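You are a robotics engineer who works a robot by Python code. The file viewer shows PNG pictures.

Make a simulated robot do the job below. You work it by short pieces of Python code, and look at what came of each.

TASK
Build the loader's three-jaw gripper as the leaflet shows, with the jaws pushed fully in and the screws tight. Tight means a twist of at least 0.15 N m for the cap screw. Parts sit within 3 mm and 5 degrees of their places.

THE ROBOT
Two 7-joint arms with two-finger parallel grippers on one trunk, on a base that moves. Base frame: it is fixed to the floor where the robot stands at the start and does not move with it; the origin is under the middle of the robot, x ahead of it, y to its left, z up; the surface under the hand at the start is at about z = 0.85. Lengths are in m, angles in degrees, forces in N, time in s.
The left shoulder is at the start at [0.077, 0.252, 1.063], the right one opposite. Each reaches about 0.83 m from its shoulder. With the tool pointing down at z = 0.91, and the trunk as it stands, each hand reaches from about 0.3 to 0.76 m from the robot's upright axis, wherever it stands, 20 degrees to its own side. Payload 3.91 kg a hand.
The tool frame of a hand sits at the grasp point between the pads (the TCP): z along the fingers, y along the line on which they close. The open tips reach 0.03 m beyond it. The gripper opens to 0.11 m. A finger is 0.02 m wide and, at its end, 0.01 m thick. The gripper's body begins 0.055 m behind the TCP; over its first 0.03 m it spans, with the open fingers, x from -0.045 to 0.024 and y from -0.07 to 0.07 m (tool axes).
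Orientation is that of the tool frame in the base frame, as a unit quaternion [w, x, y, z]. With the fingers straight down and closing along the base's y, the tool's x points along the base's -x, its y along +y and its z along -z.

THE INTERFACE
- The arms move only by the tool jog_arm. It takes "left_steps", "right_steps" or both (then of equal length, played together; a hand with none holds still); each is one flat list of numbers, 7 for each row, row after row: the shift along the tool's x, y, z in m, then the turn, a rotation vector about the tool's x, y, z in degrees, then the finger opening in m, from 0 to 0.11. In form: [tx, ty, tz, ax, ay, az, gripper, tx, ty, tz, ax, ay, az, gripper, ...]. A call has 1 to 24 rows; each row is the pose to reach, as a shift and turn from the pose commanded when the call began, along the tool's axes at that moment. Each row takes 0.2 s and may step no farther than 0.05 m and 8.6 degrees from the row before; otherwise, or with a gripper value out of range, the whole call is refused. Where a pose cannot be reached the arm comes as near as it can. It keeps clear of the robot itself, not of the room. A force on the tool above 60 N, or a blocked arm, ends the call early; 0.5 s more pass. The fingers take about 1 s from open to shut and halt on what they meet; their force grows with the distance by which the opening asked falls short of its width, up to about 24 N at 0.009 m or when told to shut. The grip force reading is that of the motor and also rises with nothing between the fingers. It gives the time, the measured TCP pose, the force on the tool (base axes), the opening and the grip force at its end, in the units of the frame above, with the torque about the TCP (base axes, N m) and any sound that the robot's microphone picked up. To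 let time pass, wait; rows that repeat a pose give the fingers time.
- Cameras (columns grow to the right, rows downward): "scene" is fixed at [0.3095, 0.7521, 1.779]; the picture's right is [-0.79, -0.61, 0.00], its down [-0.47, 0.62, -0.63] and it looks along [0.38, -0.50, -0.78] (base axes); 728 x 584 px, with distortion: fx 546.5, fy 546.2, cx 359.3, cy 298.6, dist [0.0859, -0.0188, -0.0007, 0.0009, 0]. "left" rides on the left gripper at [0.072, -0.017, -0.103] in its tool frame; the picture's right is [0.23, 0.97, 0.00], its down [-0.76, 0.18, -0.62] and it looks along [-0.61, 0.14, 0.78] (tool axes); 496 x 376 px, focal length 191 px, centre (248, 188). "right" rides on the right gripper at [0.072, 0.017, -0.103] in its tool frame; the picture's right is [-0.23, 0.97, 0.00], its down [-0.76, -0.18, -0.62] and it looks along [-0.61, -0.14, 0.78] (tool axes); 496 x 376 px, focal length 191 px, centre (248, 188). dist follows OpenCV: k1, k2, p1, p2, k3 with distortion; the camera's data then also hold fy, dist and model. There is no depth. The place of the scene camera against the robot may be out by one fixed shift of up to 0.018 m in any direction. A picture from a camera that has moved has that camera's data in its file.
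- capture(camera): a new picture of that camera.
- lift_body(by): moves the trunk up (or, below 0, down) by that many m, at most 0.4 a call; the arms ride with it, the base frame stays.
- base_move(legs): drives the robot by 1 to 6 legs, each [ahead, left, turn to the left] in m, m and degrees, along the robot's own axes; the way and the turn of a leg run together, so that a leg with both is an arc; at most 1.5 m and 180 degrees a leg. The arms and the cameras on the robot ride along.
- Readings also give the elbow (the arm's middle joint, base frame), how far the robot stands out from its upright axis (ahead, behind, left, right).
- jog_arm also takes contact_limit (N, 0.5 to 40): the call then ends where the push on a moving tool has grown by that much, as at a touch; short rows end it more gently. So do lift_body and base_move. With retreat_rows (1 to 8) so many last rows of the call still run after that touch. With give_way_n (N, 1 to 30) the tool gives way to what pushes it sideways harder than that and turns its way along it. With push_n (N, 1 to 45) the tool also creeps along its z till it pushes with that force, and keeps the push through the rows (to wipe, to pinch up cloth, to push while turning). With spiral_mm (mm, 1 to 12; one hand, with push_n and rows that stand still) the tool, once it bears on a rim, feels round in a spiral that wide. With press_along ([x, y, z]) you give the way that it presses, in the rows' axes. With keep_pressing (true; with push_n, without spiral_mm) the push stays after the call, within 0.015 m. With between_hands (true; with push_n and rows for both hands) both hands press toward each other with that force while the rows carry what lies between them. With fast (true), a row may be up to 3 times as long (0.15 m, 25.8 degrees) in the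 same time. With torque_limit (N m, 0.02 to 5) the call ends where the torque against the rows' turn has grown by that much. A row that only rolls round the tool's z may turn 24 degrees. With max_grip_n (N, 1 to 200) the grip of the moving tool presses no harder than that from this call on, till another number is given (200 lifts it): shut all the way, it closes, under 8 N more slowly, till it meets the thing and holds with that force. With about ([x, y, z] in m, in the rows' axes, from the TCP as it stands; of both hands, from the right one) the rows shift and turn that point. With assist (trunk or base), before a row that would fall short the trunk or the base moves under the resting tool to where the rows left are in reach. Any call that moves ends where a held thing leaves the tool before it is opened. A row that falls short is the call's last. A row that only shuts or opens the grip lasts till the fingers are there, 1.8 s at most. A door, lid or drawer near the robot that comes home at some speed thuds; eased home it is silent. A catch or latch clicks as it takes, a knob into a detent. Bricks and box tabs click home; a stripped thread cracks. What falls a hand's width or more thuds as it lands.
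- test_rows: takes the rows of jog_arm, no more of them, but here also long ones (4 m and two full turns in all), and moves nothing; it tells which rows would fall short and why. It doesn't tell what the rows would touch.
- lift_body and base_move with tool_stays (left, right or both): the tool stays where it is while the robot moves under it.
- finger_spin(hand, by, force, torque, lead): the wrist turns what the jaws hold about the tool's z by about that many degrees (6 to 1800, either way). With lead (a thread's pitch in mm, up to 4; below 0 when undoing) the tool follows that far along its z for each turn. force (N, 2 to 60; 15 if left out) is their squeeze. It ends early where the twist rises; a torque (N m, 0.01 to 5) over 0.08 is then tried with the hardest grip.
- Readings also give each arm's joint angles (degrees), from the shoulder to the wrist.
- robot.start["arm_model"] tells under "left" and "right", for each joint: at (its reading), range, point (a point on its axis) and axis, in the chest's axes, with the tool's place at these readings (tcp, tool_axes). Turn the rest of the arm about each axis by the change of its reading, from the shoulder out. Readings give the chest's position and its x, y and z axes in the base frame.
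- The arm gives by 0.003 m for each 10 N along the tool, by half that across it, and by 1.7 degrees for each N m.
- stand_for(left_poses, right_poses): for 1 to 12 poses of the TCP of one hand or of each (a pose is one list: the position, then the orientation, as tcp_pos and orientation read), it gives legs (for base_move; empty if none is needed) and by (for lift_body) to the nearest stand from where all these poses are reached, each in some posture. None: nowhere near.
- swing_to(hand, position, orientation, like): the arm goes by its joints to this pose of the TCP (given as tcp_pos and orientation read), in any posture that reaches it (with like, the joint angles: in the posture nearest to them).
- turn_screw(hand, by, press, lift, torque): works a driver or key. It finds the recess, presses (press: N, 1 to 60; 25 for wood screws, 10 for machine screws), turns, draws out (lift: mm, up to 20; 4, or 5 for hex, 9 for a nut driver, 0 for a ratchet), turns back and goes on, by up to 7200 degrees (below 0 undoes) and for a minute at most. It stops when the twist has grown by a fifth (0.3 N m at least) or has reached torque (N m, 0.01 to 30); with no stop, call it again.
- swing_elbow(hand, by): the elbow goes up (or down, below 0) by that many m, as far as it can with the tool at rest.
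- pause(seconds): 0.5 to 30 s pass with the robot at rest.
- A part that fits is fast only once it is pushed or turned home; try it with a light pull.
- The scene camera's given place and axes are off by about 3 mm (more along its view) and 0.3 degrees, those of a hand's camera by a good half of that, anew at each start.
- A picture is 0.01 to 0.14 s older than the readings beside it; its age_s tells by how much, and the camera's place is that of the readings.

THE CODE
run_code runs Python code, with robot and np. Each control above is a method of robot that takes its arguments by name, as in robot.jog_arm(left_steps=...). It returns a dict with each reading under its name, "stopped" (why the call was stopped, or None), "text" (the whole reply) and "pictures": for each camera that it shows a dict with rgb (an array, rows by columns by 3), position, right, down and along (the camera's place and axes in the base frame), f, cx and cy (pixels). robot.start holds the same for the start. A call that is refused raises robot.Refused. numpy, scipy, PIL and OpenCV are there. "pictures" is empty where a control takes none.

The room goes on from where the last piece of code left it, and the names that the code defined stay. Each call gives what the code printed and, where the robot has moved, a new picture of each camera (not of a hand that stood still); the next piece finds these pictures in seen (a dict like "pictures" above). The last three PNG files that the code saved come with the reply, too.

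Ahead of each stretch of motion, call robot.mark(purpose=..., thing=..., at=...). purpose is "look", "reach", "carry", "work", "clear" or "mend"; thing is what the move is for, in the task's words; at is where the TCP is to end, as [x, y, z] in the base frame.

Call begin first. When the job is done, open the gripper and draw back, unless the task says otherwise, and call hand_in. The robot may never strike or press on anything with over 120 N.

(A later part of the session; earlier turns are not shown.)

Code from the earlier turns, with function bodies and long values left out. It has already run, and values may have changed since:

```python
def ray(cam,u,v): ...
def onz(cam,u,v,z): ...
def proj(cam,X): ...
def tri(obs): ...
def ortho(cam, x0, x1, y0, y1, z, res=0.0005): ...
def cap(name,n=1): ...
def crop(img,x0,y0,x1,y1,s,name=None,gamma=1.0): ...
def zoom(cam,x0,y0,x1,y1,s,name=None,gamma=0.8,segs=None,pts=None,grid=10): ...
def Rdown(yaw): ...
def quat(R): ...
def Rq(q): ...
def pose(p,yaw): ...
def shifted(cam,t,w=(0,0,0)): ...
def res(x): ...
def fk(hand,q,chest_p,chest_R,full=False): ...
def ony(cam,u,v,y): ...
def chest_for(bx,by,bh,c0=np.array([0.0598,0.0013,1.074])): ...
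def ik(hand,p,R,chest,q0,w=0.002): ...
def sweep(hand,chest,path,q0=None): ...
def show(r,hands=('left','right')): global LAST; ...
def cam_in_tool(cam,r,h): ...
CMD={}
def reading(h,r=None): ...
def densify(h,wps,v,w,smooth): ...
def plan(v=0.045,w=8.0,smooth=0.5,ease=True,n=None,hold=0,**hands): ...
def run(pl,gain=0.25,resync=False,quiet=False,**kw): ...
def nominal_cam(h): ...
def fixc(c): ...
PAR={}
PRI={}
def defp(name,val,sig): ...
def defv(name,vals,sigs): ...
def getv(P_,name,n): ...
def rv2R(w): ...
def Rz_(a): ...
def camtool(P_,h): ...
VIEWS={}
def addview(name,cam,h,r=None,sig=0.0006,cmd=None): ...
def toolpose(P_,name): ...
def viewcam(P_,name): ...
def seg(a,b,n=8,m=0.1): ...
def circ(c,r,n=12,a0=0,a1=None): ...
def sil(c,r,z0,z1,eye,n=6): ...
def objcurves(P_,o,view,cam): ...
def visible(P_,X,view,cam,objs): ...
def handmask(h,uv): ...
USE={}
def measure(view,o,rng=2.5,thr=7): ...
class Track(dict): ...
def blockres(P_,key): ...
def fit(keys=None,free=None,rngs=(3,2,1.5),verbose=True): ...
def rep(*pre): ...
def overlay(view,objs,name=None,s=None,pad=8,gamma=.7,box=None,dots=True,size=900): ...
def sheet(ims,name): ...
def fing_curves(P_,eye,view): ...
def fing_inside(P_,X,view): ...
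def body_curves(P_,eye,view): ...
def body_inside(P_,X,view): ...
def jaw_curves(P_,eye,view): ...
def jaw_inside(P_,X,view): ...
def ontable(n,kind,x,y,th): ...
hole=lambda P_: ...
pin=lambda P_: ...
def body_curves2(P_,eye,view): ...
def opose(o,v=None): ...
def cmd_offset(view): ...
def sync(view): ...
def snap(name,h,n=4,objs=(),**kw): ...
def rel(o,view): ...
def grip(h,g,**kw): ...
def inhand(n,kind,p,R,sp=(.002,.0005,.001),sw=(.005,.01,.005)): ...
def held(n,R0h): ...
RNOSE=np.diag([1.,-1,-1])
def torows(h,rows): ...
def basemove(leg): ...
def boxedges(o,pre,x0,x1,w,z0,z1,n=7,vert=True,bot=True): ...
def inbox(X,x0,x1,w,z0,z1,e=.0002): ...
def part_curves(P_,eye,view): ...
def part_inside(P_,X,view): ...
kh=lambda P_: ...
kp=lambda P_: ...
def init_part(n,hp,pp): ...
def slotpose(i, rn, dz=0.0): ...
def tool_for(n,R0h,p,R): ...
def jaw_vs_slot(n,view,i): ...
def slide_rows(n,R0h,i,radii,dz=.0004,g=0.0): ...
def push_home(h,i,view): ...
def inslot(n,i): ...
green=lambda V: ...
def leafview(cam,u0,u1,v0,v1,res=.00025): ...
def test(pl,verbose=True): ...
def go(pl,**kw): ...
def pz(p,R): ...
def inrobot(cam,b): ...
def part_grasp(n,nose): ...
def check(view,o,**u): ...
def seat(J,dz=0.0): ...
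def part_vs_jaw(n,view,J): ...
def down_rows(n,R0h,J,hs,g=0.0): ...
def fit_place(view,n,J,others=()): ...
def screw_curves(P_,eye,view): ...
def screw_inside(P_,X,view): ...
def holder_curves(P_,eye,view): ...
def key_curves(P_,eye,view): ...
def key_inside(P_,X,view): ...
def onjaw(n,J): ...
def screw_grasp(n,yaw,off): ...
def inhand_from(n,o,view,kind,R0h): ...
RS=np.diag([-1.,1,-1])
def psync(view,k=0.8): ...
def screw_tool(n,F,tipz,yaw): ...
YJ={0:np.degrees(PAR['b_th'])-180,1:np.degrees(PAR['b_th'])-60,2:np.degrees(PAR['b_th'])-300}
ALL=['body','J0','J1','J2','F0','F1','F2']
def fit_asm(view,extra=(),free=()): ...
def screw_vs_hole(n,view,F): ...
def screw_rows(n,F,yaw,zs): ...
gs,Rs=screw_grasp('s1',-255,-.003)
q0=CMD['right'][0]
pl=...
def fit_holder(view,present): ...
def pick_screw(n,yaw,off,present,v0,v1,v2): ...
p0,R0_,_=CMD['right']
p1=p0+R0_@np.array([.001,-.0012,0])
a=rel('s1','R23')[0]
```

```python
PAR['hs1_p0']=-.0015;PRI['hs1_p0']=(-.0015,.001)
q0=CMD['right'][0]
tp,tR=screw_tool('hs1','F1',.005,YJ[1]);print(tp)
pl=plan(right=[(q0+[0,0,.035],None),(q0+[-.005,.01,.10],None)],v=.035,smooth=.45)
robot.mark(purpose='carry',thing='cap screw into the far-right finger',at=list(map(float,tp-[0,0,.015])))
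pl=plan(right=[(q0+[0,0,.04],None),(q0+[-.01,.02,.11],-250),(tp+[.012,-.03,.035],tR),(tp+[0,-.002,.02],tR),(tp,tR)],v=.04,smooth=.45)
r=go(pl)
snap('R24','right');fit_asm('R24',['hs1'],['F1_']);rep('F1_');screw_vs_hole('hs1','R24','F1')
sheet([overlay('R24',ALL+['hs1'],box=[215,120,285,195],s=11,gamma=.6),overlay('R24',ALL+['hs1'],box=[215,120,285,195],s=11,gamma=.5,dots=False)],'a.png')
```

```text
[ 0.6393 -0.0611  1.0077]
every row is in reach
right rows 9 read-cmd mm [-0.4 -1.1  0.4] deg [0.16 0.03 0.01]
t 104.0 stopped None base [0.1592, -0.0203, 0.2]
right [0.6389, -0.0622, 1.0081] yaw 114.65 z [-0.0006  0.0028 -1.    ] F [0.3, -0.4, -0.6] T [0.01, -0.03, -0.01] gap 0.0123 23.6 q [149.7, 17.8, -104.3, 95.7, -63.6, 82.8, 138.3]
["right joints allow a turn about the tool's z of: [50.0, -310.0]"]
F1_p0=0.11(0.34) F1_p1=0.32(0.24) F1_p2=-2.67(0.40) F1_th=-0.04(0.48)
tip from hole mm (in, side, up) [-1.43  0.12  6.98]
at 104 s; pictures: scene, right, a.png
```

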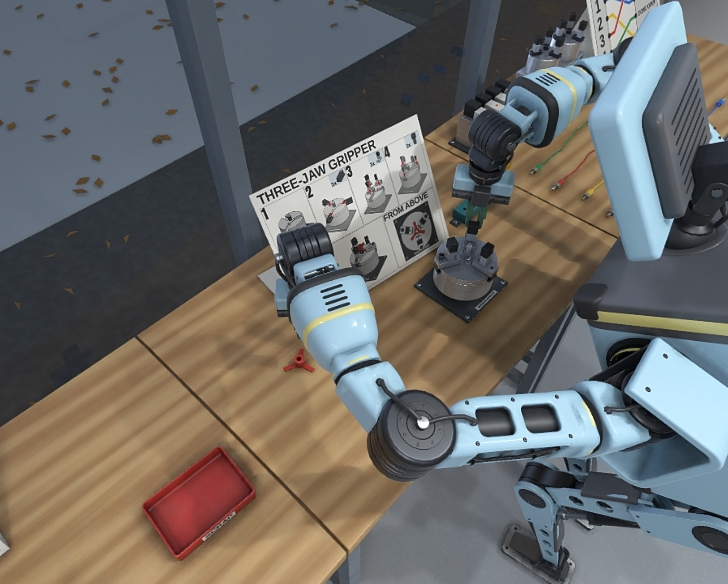

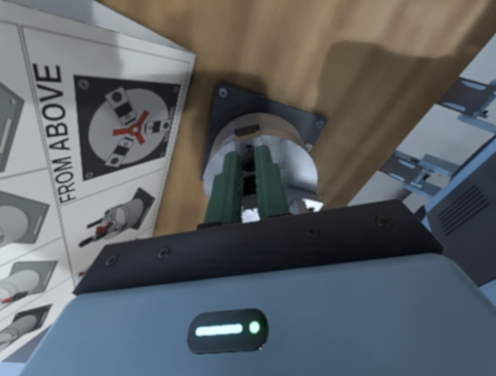

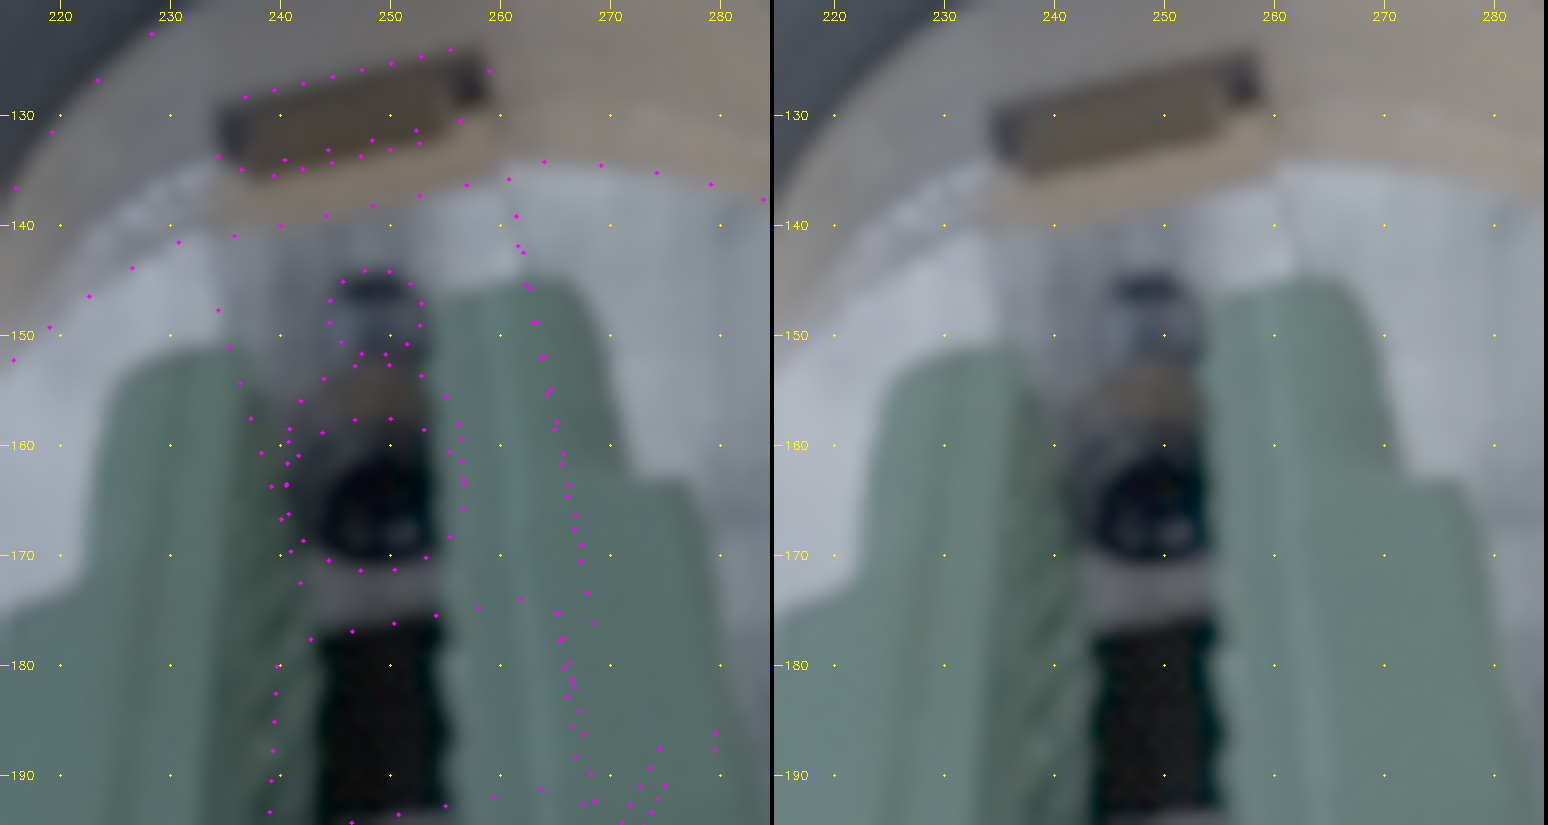

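```python
psync('R24',.7)
r=go({'right':screw_rows('hs1','F1',YJ[1],[.0045,.002,-.001,-.004,-.007,-.009,-.011,-.013,-.015,-.017])},contact_limit=4,gain=0)
snap('R25','right');fit_asm('R25',['hs1']);d=screw_vs_hole('hs1','R25','F1')
overlay('R25',ALL+['hs1'],'a.png',box=[215,125,285,195],s=12,gamma=.6)
```

```text
off mm [ 0.28 -1.33  1.21]
every row is in reach
right rows 10 read-cmd mm [0.7 1.2 7. ] deg [0.16 0.03 0.01]
t 106.2 stopped stopped in row 8 (right hand): the force on the tool changed by as much as was asked; the commanded pose now lies on the row's line, as far along as the tool got base [0.1592, -0.0202, 0.2]
right [0.6396, -0.0599, 0.9921] yaw 114.65 z [-0.0006  0.0028 -1.    ] F [-0.1, -0.3, 0.4] T [-0.02, -0.04, 0.01] gap 0.0123 23.9 q [148.3, 17.8, -105.1, 96.5, -65.1, 81.3, 138.9]
["right joints allow a turn about the tool's z of: [50.0, -310.0]", "stopped in row 8 (right hand): the force on the tool changed by as much as was asked; the commanded pose now lies on the row's line, as far along as the tool got"]
tip from hole mm (in, side, up) [-0.84 -0.58 -9.31]
at 106 s; pictures: scene, right, a.png
```

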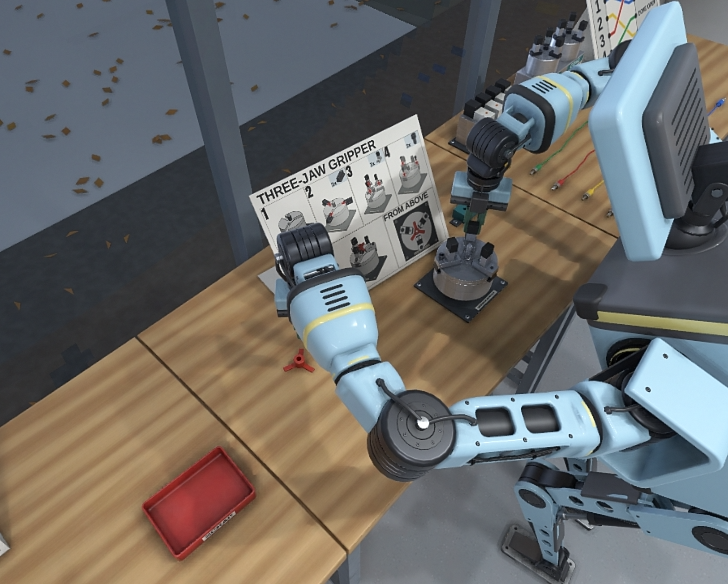

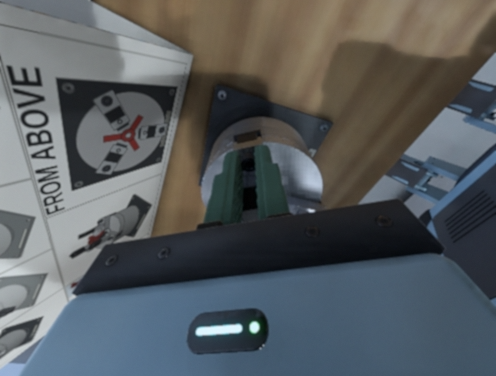

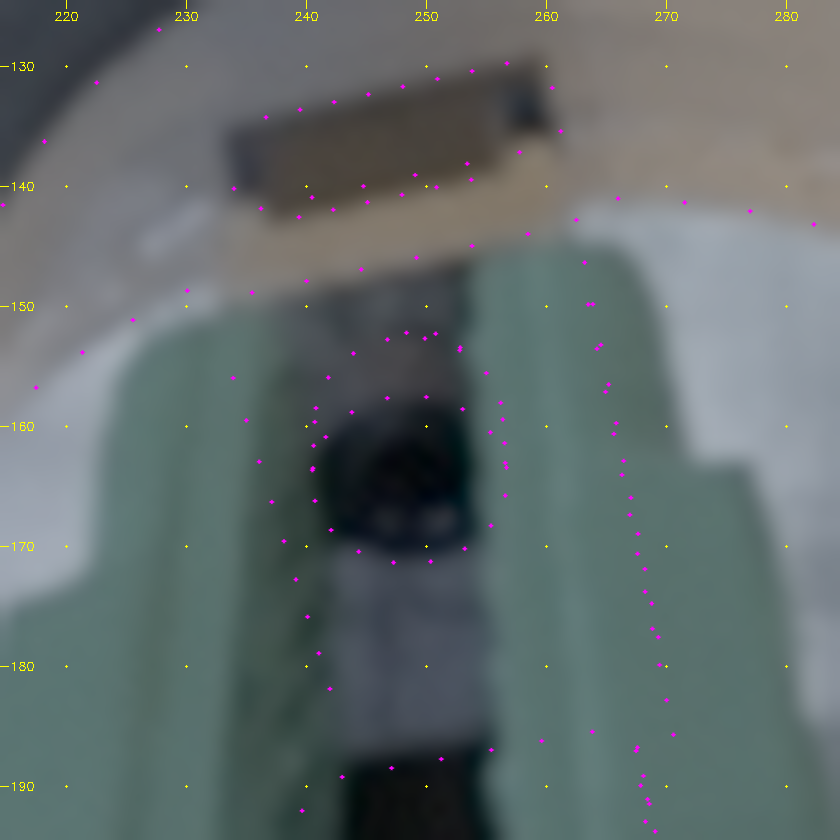

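```python
robot.mark(purpose='clear',thing='cap screw in the far-right finger',at=list(map(float,CMD['right'][0]+[0,0,.04])))
r=grip('right',.022)
gs,Rs=screw_grasp('s3',-275.7,.0052);q0=CMD['right'][0]
pl=plan(right=[(q0+[0,0,.03],None,.022),(q0+[.02,-.05,.05],-250),(gs+[-.005,.015,.115],Rs,.022),(gs+[0,0,.075],Rs),(gs+[0,0,.03],Rs,.022)],smooth=.45)
robot.mark(purpose='reach',thing='third cap screw',at=list(map(float,gs)))
r=go(pl)
snap('R26','right');USE[('R26','key')]=dict();fit_holder('R26',['s3']);print(rel('s3','R26')[0],rel('key','R26'))
overlay('R26',['s3','holder','key'],'a.png',box=[0,0,496,230],s=3)
```

```text
right rows 1 read-cmd mm [0. 0. 0.] deg [0.16 0.03 0.01]
t 106.7 stopped None base [0.1592, -0.0202, 0.2]
right [0.6396, -0.0599, 0.9921] yaw 114.65 z [-0.0006  0.0028 -1.    ] F [0.2, 0.4, -0.3] T [0.04, 0.01, 0.0] gap 0.0223 0.0 q [148.3, 17.8, -105.1, 96.5, -65.1, 81.3, 138.9]
["right joints allow a turn about the tool's z of: [50.0, -310.0]"]
every row is in reach
right rows 9 read-cmd mm [-0.9  0.9 -0.1] deg [ 0.07 -0.25 -0.05]
t 109.0 stopped None base [0.1592, -0.0202, 0.2]
right [0.7192, -0.2593, 0.937] yaw 84.25 z [ 0.0043  0.0012 -1.    ] F [-0.3, -0.3, 0.0] T [0.02, -0.01, 0.01] gap 0.0223 0.0 q [144.4, 39.2, -114.7, 91.5, -72.6, 80.2, 142.8]
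["right joints allow a turn about the tool's z of: [30.0, -310.0]"]
{'R26/key': (39, 0.34), 'R26/holder': (25, 0.12)}
[ 0.0052 -0.0011  0.0623] (array([ 0.0385, -0.0009, -0.0314]), array([[-0.    , -0.9997, -0.0255],
       [-1.    ,  0.0001, -0.0026],
       [ 0.0026,  0.0255, -0.9997]]))
at 109 s; pictures: scene, right, a.png
```

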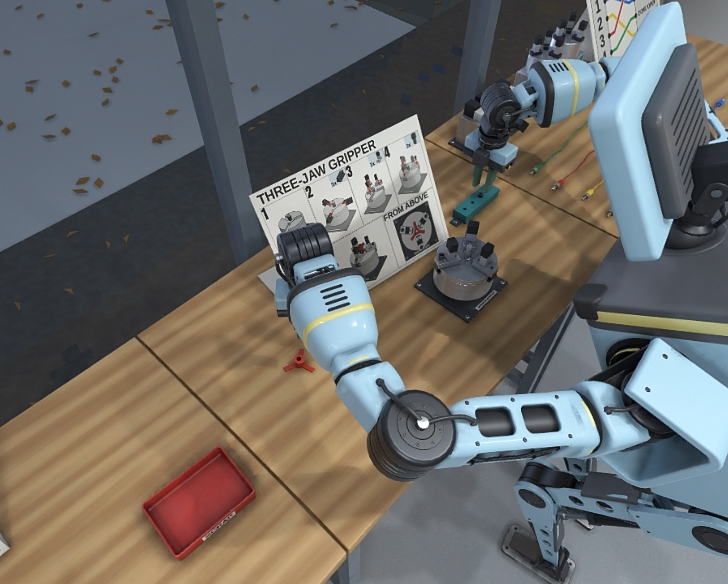

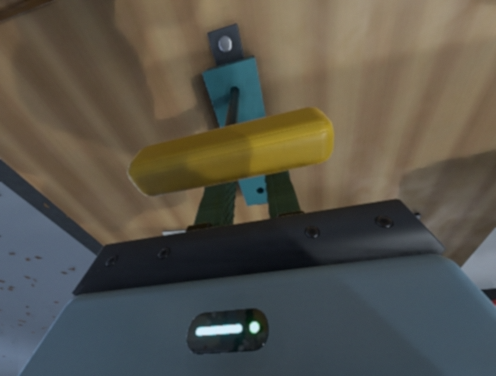

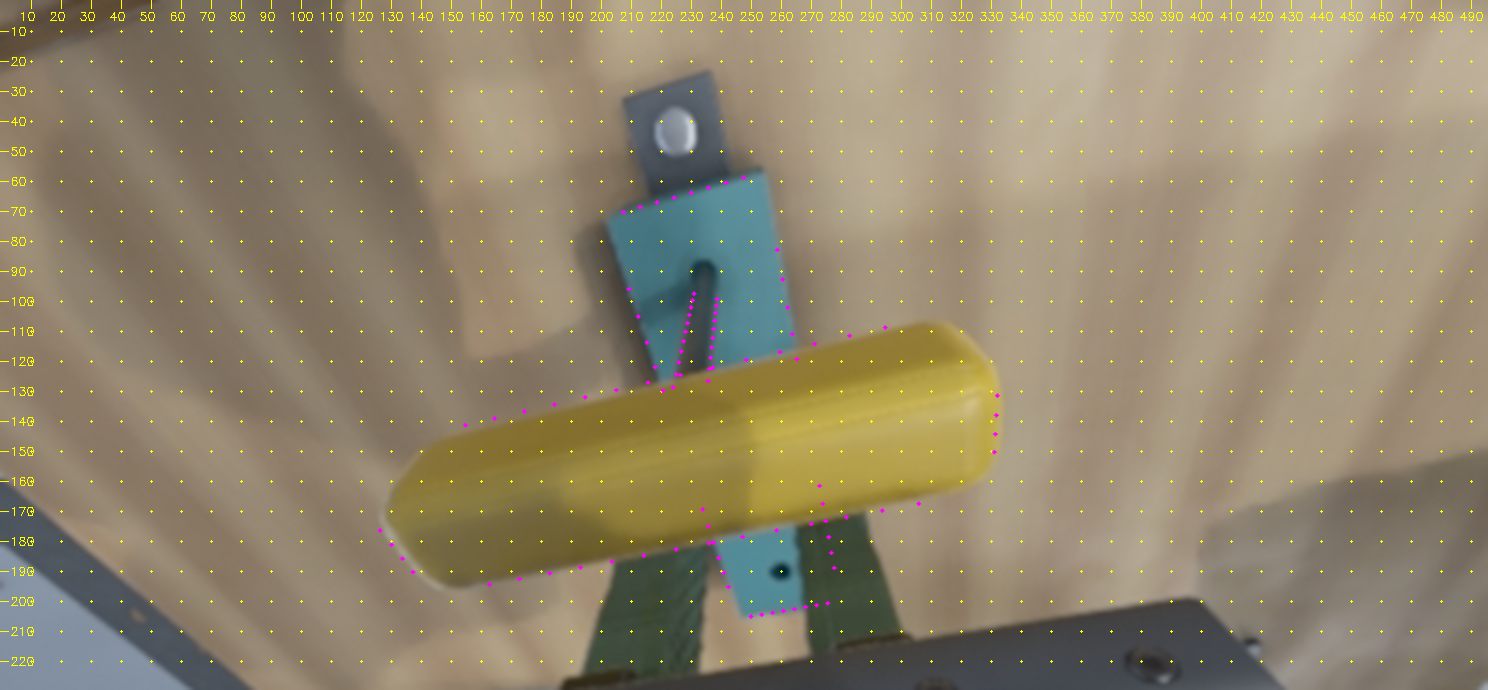

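```python
psync('R26',.5);gs,Rs=screw_grasp('s3',-275.7,.0052)
r=go(plan(right=[(gs,Rs,.022)],v=.006),contact_limit=4,gain=0)
snap('R27','right');fit_holder('R27',['s3']);print(rel('s3','R27')[0],rel('key','R27')[0])
overlay('R27',['s3','holder','key'],'a.png',box=[150,40,350,230],s=5)
```

```text
off mm [-1.09 -0.08  0.78]
every row is in reach
right rows 7 read-cmd mm [ 1.3 -0.  -0.8] deg [ 0.07 -0.25 -0.05]
t 110.8 stopped None base [0.1592, -0.0202, 0.2]
right [0.7214, -0.2602, 0.9063] yaw 84.25 z [ 0.0043  0.0012 -1.    ] F [0.6, -0.8, 0.6] T [0.04, -0.02, 0.03] gap 0.0223 0.0 q [142.7, 39.0, -117.0, 91.9, -73.8, 76.6, 143.0]
["right joints allow a turn about the tool's z of: [30.0, -310.0]"]
{'R27/s3': (8, 0.13), 'R27/holder': (18, 0.1)}
[0.004  0.0004 0.0313] [ 0.0373  0.0006 -0.0624]
at 111 s; pictures: scene, right, a.png
```

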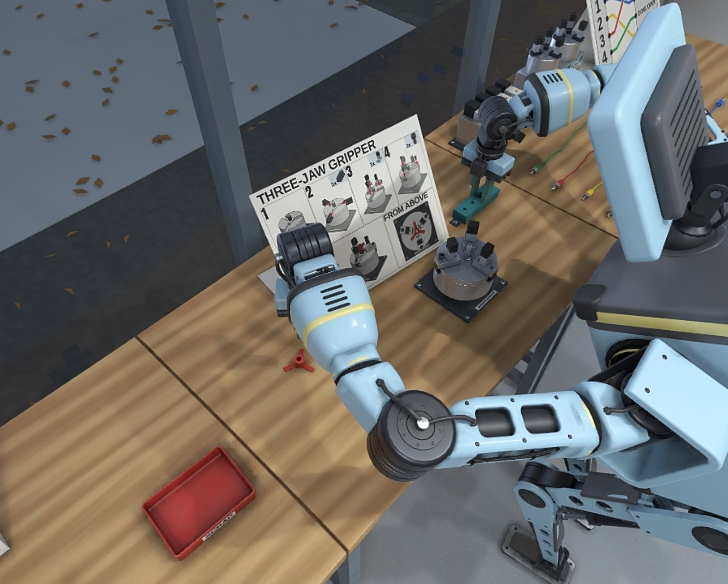

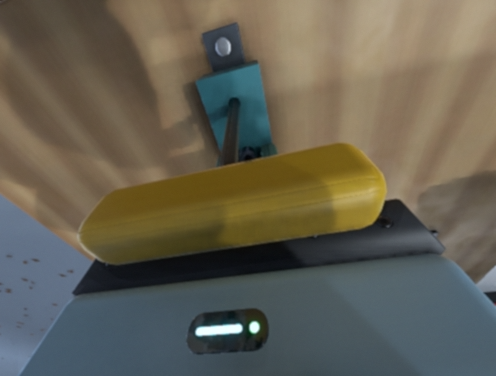

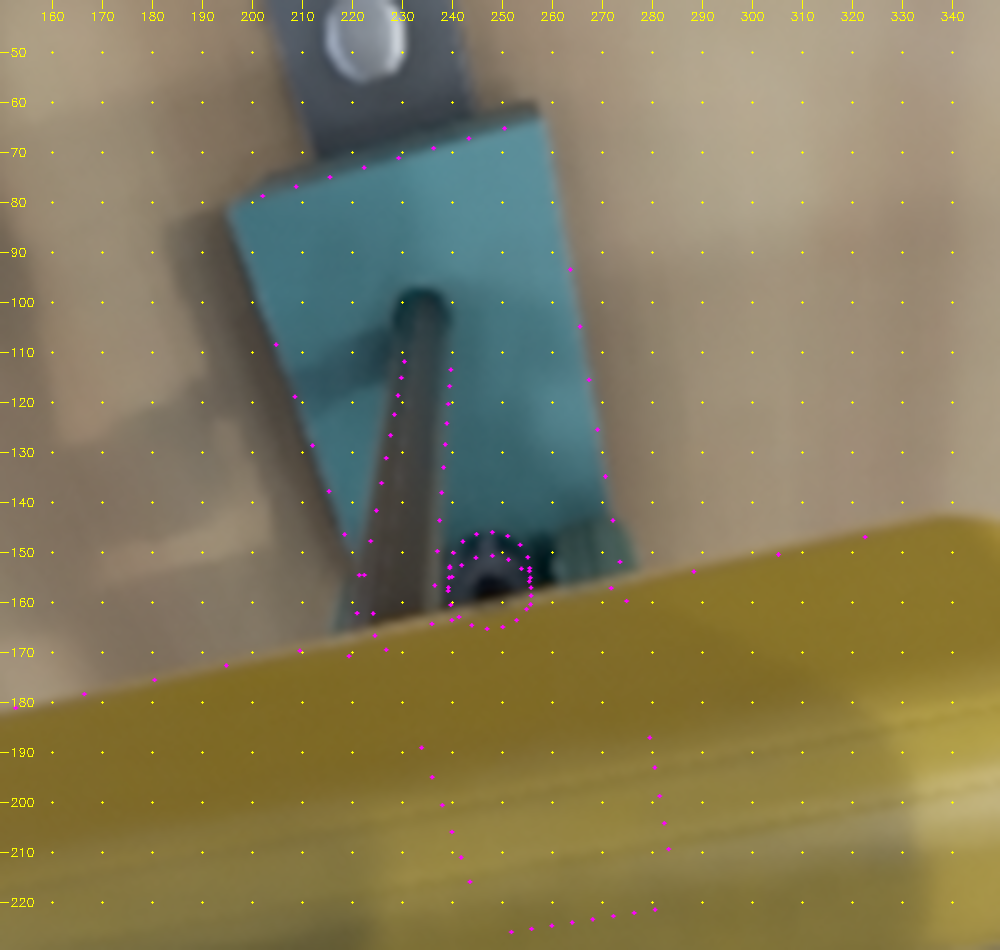

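```python
psync('R27',.5);r=grip('right',0.0)
a=rel('s3','R27')[0];inhand('hs3','screw',[a[0],0,a[2]],RS,sp=(.001,.0004,.0003),sw=(.01,.01,0))
q0=CMD['right'][0];tp,tR=screw_tool('hs3','F0',.005,YJ[0]-180);print(tp)
pl=plan(right=[(q0+[0,0,.045],None),(q0+[0,.015,.11],None),((.60,-.13,1.06),-220),(tp+[-.008,-.012,.052],tR),(tp+[0,0,.04],tR)],v=.04,smooth=.4)
robot.mark(purpose='carry',thing='cap screw into the front finger',at=list(map(float,tp-[0,0,.015])))
r=go(pl)
snap('R28','right');fit_asm('R28',['hs3'],['F0_','J0_']);rep('F0_','J0_');screw_vs_hole('hs3','R28','F0')
overlay('R28',ALL+['hs3'],'a.png',box=[150,30,350,200],s=7,gamma=.6)
```

```text
off mm [ 0.17 -1.24 -0.21]
right rows 1 read-cmd mm [ 1.2  0.5 -0.8] deg [ 0.07 -0.17 -0.01]
t 111.4 stopped None base [0.1592, -0.0202, 0.2]
right [0.7214, -0.2603, 0.9062] yaw 84.25 z [ 0.0043  0.0012 -1.    ] F [-0.3, 1.6, 0.4] T [-0.01, 0.01, -0.01] gap 0.0115 24.3 q [142.7, 39.0, -117.0, 91.9, -73.8, 76.6, 143.0]
["right joints allow a turn about the tool's z of: [30.0, -310.0]"]
[0.5499 0.0007 1.0081]
every row is in reach
right rows 17 read-cmd mm [-1.4  0.6  0.7] deg [0.01 0.11 0.31]
t 115.2 stopped None base [0.1592, -0.0202, 0.2]
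right [0.5485, 0.0013, 1.0488] yaw 174.96 z [-0.002   0.0001 -1.    ] F [0.0, -0.7, -0.8] T [-0.01, -0.01, 0.01] gap 0.0115 24.0 q [150.0, 10.9, -91.4, 101.9, -61.6, 88.3, 95.4]
["right joints allow a turn about the tool's z of: [90.0, -270.0]"]
F0_p0=-0.70(0.15) F0_p1=0.27(0.16) F0_p2=-2.54(0.29) F0_th=-0.42(0.33)
J0_r=16.29(0.04) J0_s=0.33(0.04)
tip from hole mm (in, side, up) [-0.33 -0.15 46.69]
at 115 s; pictures: scene, right, a.png
```

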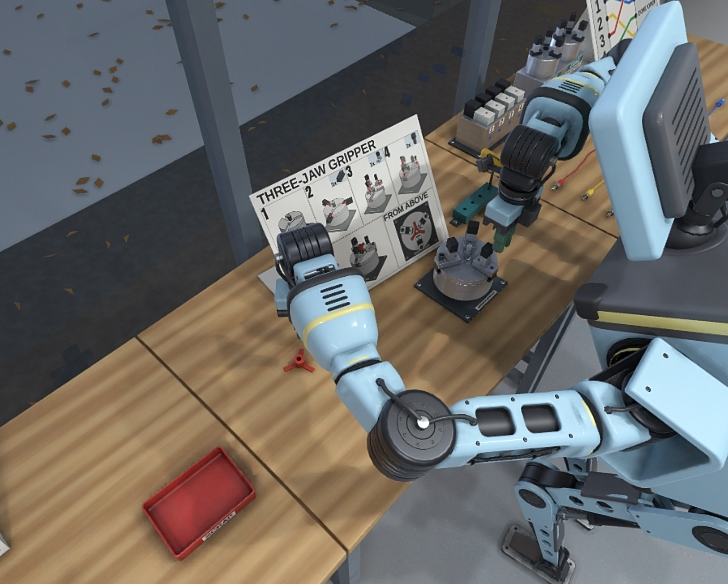

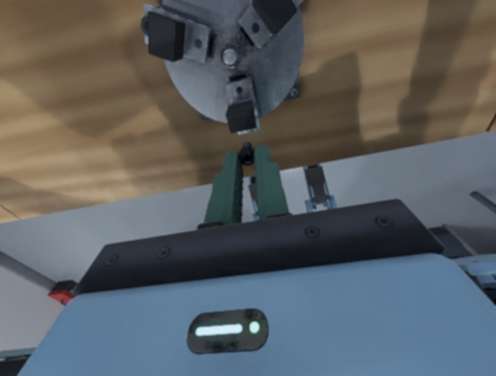

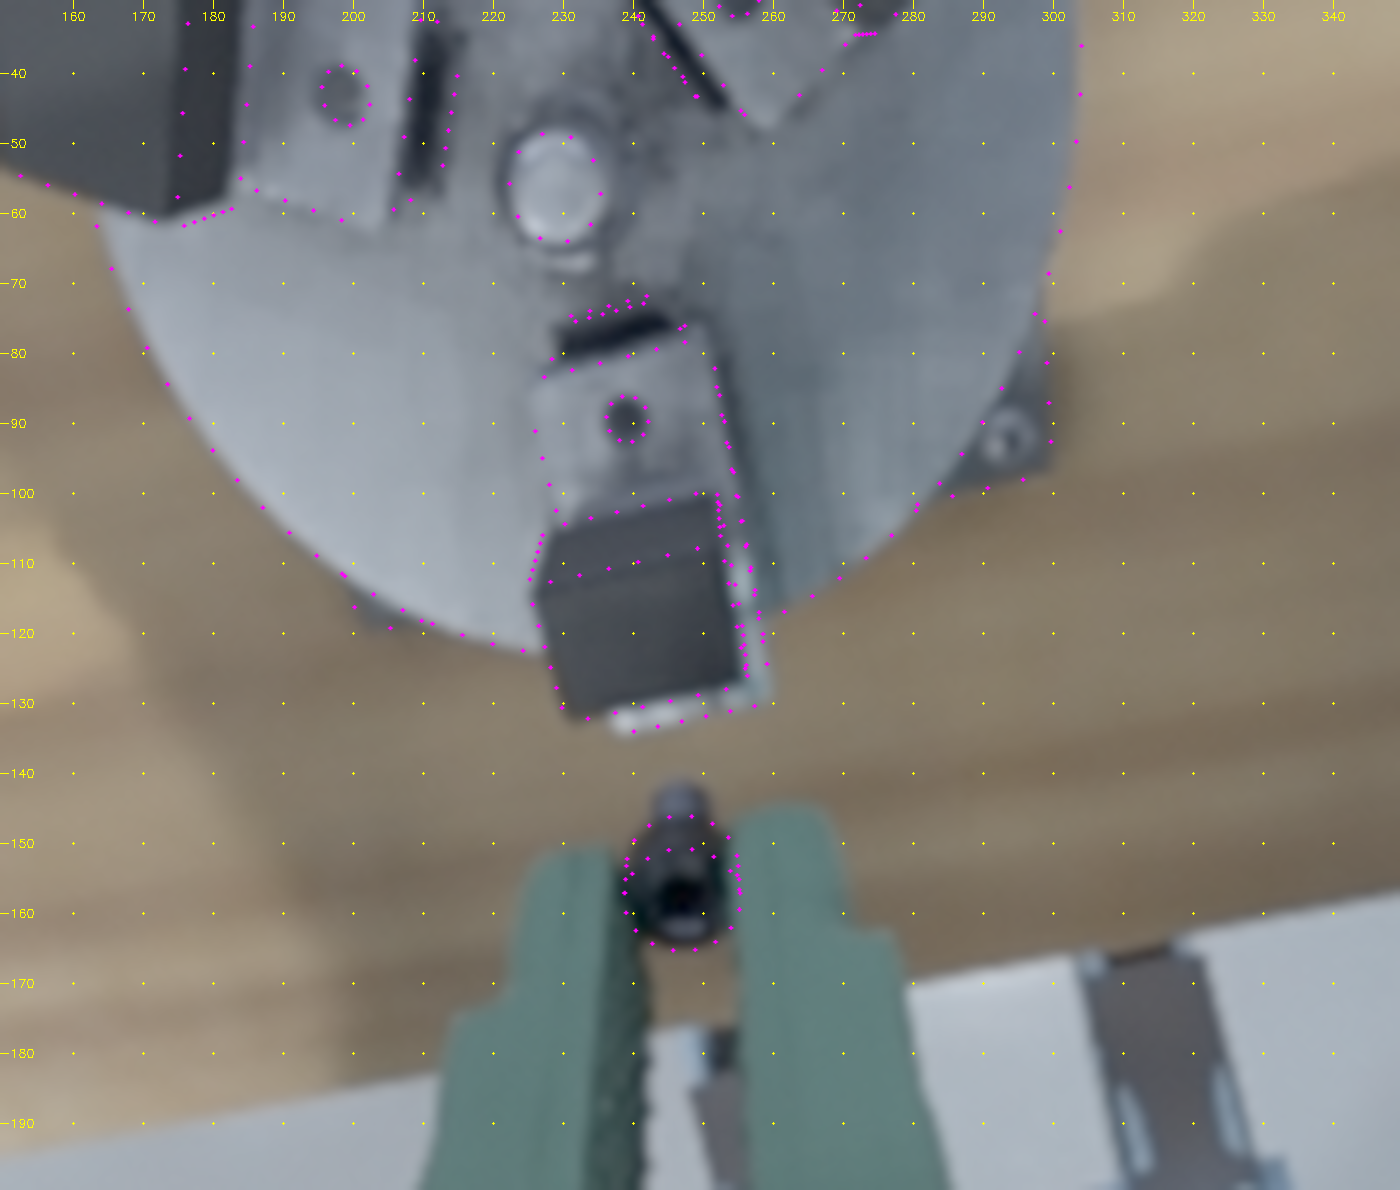

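```python
PAR['hs3_p0']+=.0003
psync('R28',.5)
tp,tR=screw_tool('hs3','F0',.004,YJ[0]-180)
r=go(plan(right=[(tp,tR)],v=.018),gain=0)
snap('R29','right');fit_asm('R29',['hs3']);d=screw_vs_hole('hs3','R29','F0')
psync('R29',.7)
r=go({'right':screw_rows('hs3','F0',YJ[0]-180,[.0028,.001,-.0015,-.004,-.007,-.009,-.011,-.013,-.015,-.017])},contact_limit=4,gain=0)
snap('R30','right');fit_asm('R30',['hs3']);d=screw_vs_hole('hs3','R30','F0')
overlay('R30',ALL+['hs3'],'a.png',box=[150,30,350,200],s=6,gamma=.6)
```

```text
off mm [ 0.06 -0.36  0.98]
every row is in reach
right rows 4 read-cmd mm [0.2 0.9 0.4] deg [0.01 0.11 0.2 ]
t 116.3 stopped None base [0.1592, -0.0202, 0.2]
right [0.5498, 0.0016, 1.0069] yaw 174.84 z [-0.002   0.0001 -1.    ] F [0.0, 0.1, -0.3] T [-0.02, -0.01, -0.02] gap 0.0115 23.7 q [146.6, 11.0, -94.4, 105.1, -65.8, 84.4, 97.2]
["right joints allow a turn about the tool's z of: [90.0, -270.0]"]
tip from hole mm (in, side, up) [ 1.09 -0.16  5.16]
off mm [ 1.16 -0.28  1.17]
every row is in reach
right rows 10 read-cmd mm [ 0.  -0.5  5.6] deg [ 0.01  0.11 -0.37]
t 118.6 stopped stopped in row 9 (right hand): the force on the tool changed by as much as was asked; the commanded pose now lies on the row's line, as far along as the tool got base [0.1592, -0.0202, 0.2]
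right [0.5496, 0.0002, 0.9911] yaw 174.27 z [-0.002   0.0001 -1.    ] F [0.5, 0.1, 0.4] T [0.0, -0.04, 0.01] gap 0.0115 24.2 q [146.5, 10.8, -96.2, 106.2, -66.6, 82.2, 98.1]
["right joints allow a turn about the tool's z of: [90.0, -270.0]", "stopped in row 9 (right hand): the force on the tool changed by as much as was asked; the commanded pose now lies on the row's line, as far along as the tool got"]
tip from hole mm (in, side, up) [ -0.09  -0.08 -11.24]
at 119 s; pictures: scene, right, a.png
```

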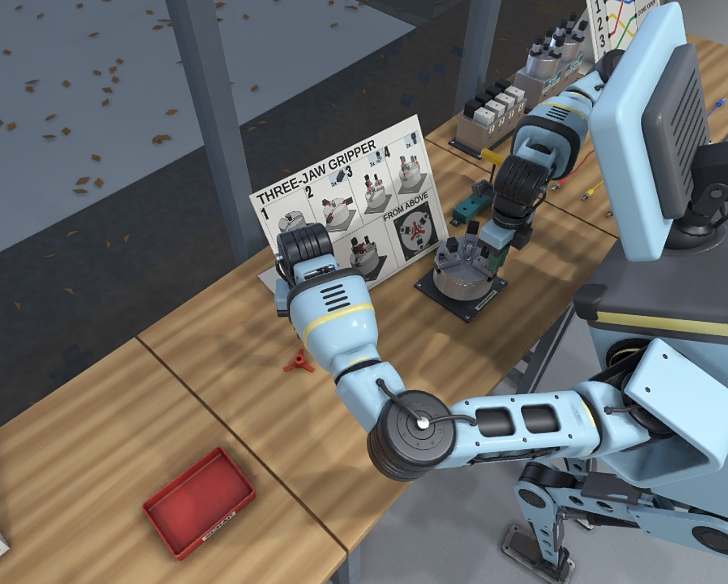

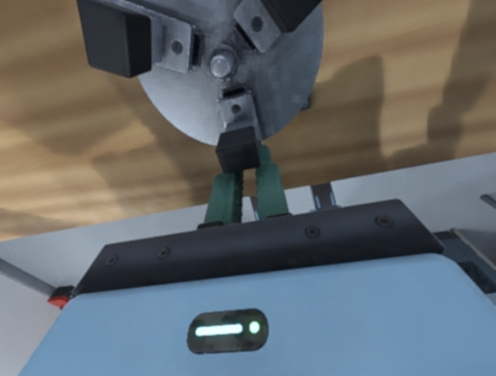

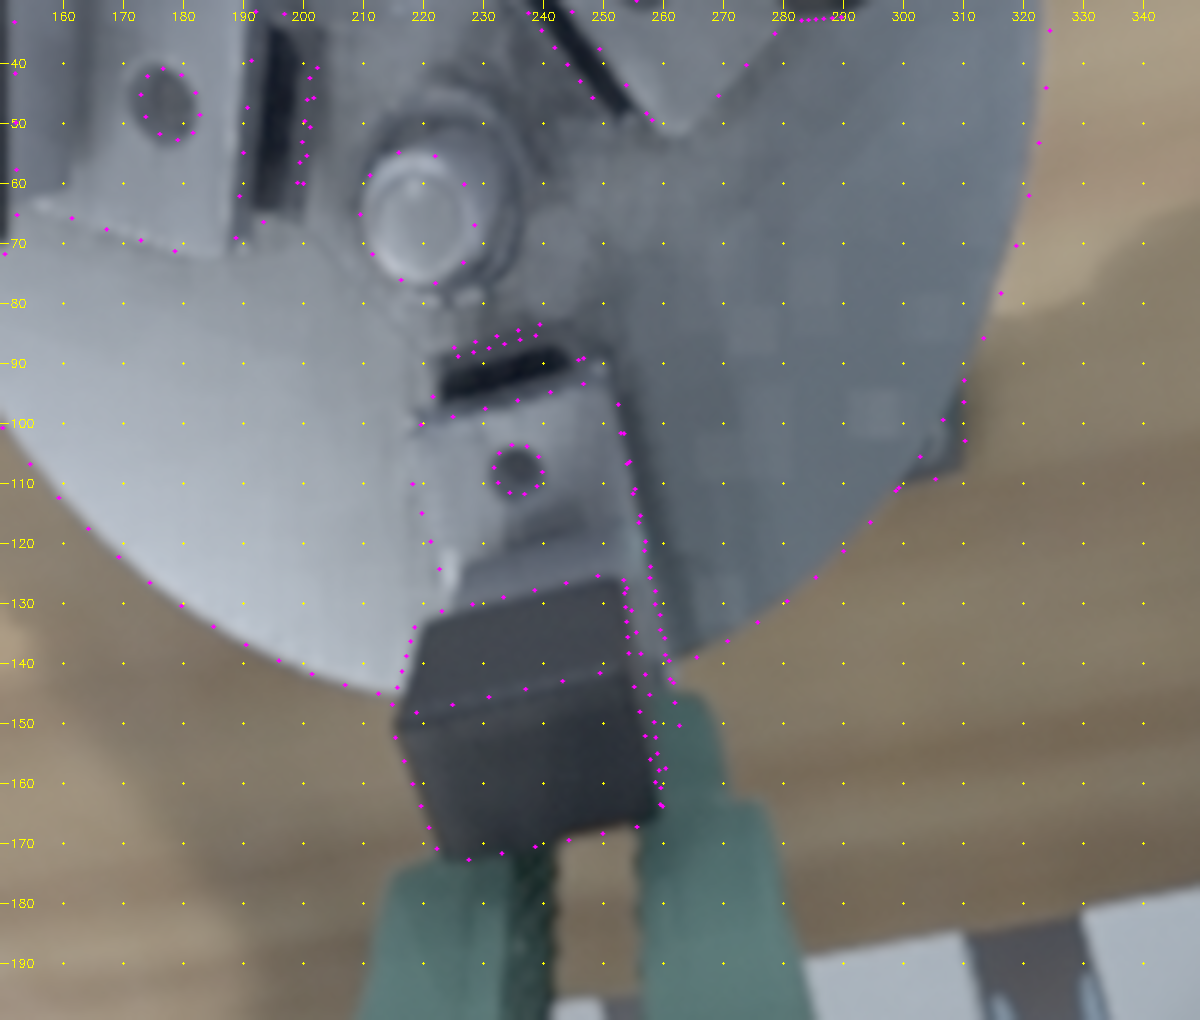

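```python
zh=PAR['zt']+PAR['s_z']
HOLE=(onz(viewcam(PAR,'R27'),234.0,102.3,zh)+onz(viewcam(PAR,'R26'),233.9,90.3,zh))/2;print(HOLE,onz(viewcam(PAR,'R27'),234.0,102.3,zh))
USE[('R27','key')]=dict();USE[('R21','key')]=dict(skip=['shaft'])
fit([k for k in USE if k[1]=='key'],free=['key_','y_'],rngs=(2.5,1.5));rep('key','y_')
robot.mark(purpose='clear',thing='cap screw in the front finger',at=list(map(float,CMD['right'][0]+[0,0,.05])))
r=grip('right',.022)
kp_,kR=opose('key');yk=np.degrees(np.arctan2(kR[1,0],kR[0,0]))-180
gk=np.array([HOLE[0],HOLE[1],kp_[2]-.019]);print(gk,yk)
q0=CMD['right'][0]
pl=plan(right=[(q0+[-.002,0,.05],None,.022),((.57,-.08,1.07),None,.035),(gk+[-.02,.03,.115],yk,.044),(gk+[0,0,.075],yk,.044)],smooth=.45)
robot.mark(purpose='reach',thing='hex key',at=list(map(float,gk)))
r=go(pl)
snap('R31','right');USE[('R31','key')]=dict(mask=green(VIEWS['R31']));fit_holder('R31',[]);print(rel('key','R31'))
overlay('R31',['holder','key'],'a.png',box=[100,0,400,230],s=4)
```

```text
[ 0.7159 -0.3035  0.8756] [ 0.7159 -0.3034  0.8756]
{'R12/key': (6, 0.16), 'R13/key': (6, 0.03), 'S0/key': (60, 0.08), 'R1/key': (33, 0.11), 'R5/key': (10, 0.2), 'R26/key': (45, 0.29), 'R27/key': (30, 0.27), 'R21/key': (7, 0.15)}
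key_p0=715.57(0.13) key_p1=-298.37(0.06) key_p2=969.11(0.10) key_w0=-2.00(0.27) key_w1=-0.31(0.19) key_w2=-0.82(0.16) key_th=-5.00(0.00)
y_L=39.69(0.15) y_W=9.02(0.09) y_H=9.92(0.15) y_len=115.00(0.00) y_r=2.95(0.08) y_c=1.20(0.00)
right rows 1 read-cmd mm [ 0.3 -0.5  0. ] deg [ 0.01  0.11 -0.37]
t 119.2 stopped None base [0.1592, -0.0202, 0.2]
right [0.5499, -0.0003, 0.9911] yaw 174.27 z [-0.002   0.0001 -1.    ] F [0.4, 0.0, -0.5] T [0.0, 0.02, -0.01] gap 0.0215 0.0 q [146.5, 10.8, -96.2, 106.2, -66.6, 82.3, 98.1]
["right joints allow a turn about the tool's z of: [90.0, -270.0]"]
[ 0.7159 -0.3035  0.9501] -185.8119840688432
every row is in reach
right rows 11 read-cmd mm [-1.2 -3.1  1.6] deg [ 0.23 -0.01 -0.03]
t 121.9 stopped None base [0.1591, -0.0202, 0.2]
right [0.7147, -0.3066, 1.0267] yaw 174.16 z [ 0.0002  0.004  -1.    ] F [0.2, -0.1, -0.2] T [-0.01, 0.02, -0.02] gap 0.0439 0.0 q [142.3, 45.4, -97.0, 87.6, -75.6, 98.4, 48.3]
["right joints allow a turn about the tool's z of: [130.0, -220.0]"]
{'R31/key': (24, 0.21), 'R31/holder': (43, 0.06)}
(array([-0.0003, -0.0069,  0.0575]), array([[ 1.    ,  0.0002, -0.0092],
       [-0.0002, -0.9993, -0.0381],
       [-0.0092,  0.0381, -0.9992]]))
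at 122 s; pictures: scene, right, a.png
```

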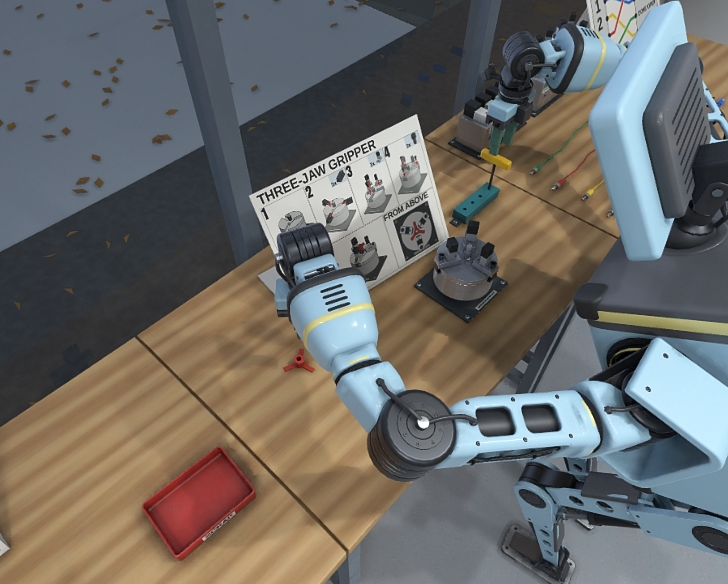

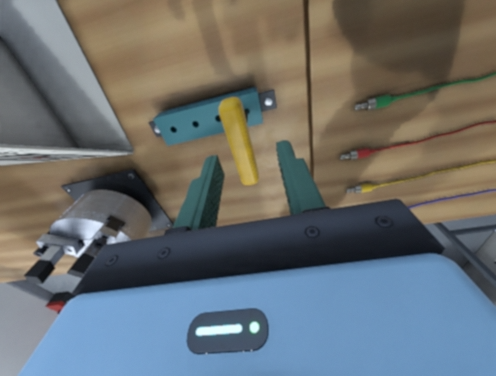

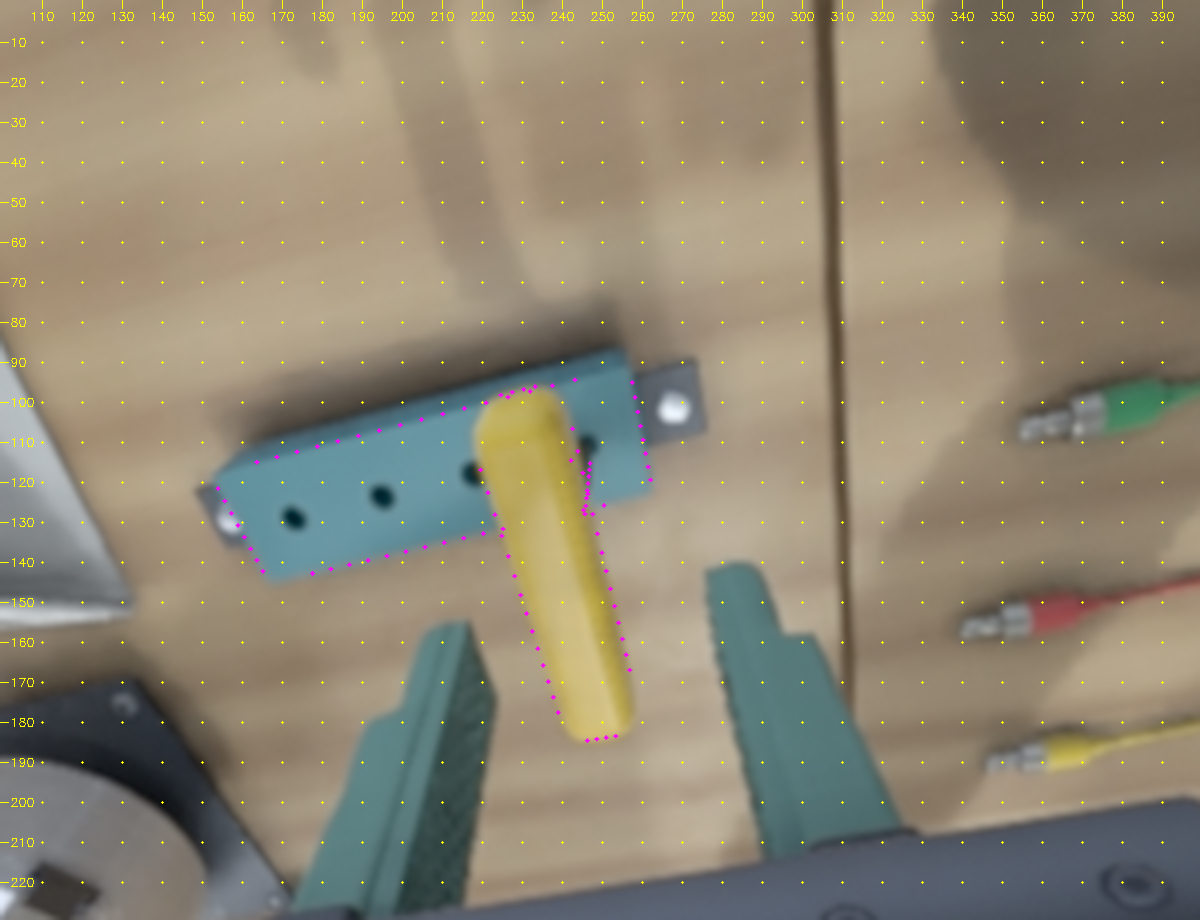

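```python
psync('R31',.6);gk[1]=-.3028
r=go(plan(right=[(gk+[0,0,.04],yk,.044),(gk,yk,.04)],v=.03,smooth=.3))
snap('R32','right');USE[('R32','key')]=dict(mask=green(VIEWS['R32']));fit_holder('R32',[]);a,Q=rel('key','R32');print(a*1000)
p,R=toolpose(PAR,'R32');print('hole in tool',R.T@(HOLE-p)*1000)
im=[overlay('R32',['holder','key'],box=[130,40,330,240],s=4)]
if abs(a[0])<.0015 and abs(a[1])<.007:
    psync('R32',.5);r=grip('right',0.0,max_grip_n=200);snap('R33','right')
    inhand('hk','key',[a[0],0,a[2]],RNOSE,sp=(.002,.0005,.0005),sw=(.01,.02,.005))
    im.append(overlay('R33',['hk'],box=[130,40,330,240],s=4))
sheet(im,'a.png')
```

```text
off mm [-0.38 -1.19  1.07]
every row is in reach
right rows 5 read-cmd mm [-1.5 -0.1  0.6] deg [-0.01 -0.23 -0.15]
t 123.4 stopped None base [0.1592, -0.0202, 0.2]
right [0.7144, -0.3029, 0.9507] yaw 174.04 z [ 0.004  -0.0002 -1.    ] F [0.0, -0.1, 0.3] T [0.03, 0.01, 0.03] gap 0.0407 0.1 q [137.4, 46.8, -101.1, 92.1, -79.4, 90.2, 50.2]
["right joints allow a turn about the tool's z of: [120.0, -220.0]"]
{'R32/key': (22, 0.4), 'R32/holder': (41, 0.1)}
[ -0.4673  -4.373  -17.6483]
hole in tool [ 0.0689  0.6883 75.9036]
off mm [0.14 0.05 1.2 ]
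right rows 1 read-cmd mm [-1.4  0.2 -0.2] deg [-0.   -0.11 -0.11]
t 124.1 stopped None base [0.1592, -0.0202, 0.2]
right [0.7142, -0.3026, 0.9507] yaw 174.04 z [ 0.004  -0.0002 -1.    ] F [0.0, -0.2, 0.3] T [0.0, 0.03, 0.04] gap 0.0175 23.6 q [137.4, 46.8, -101.1, 92.2, -79.4, 90.1, 50.2]
["right joints allow a turn about the tool's z of: [120.0, -220.0]"]
at 124 s; pictures: scene, right, a.png
```

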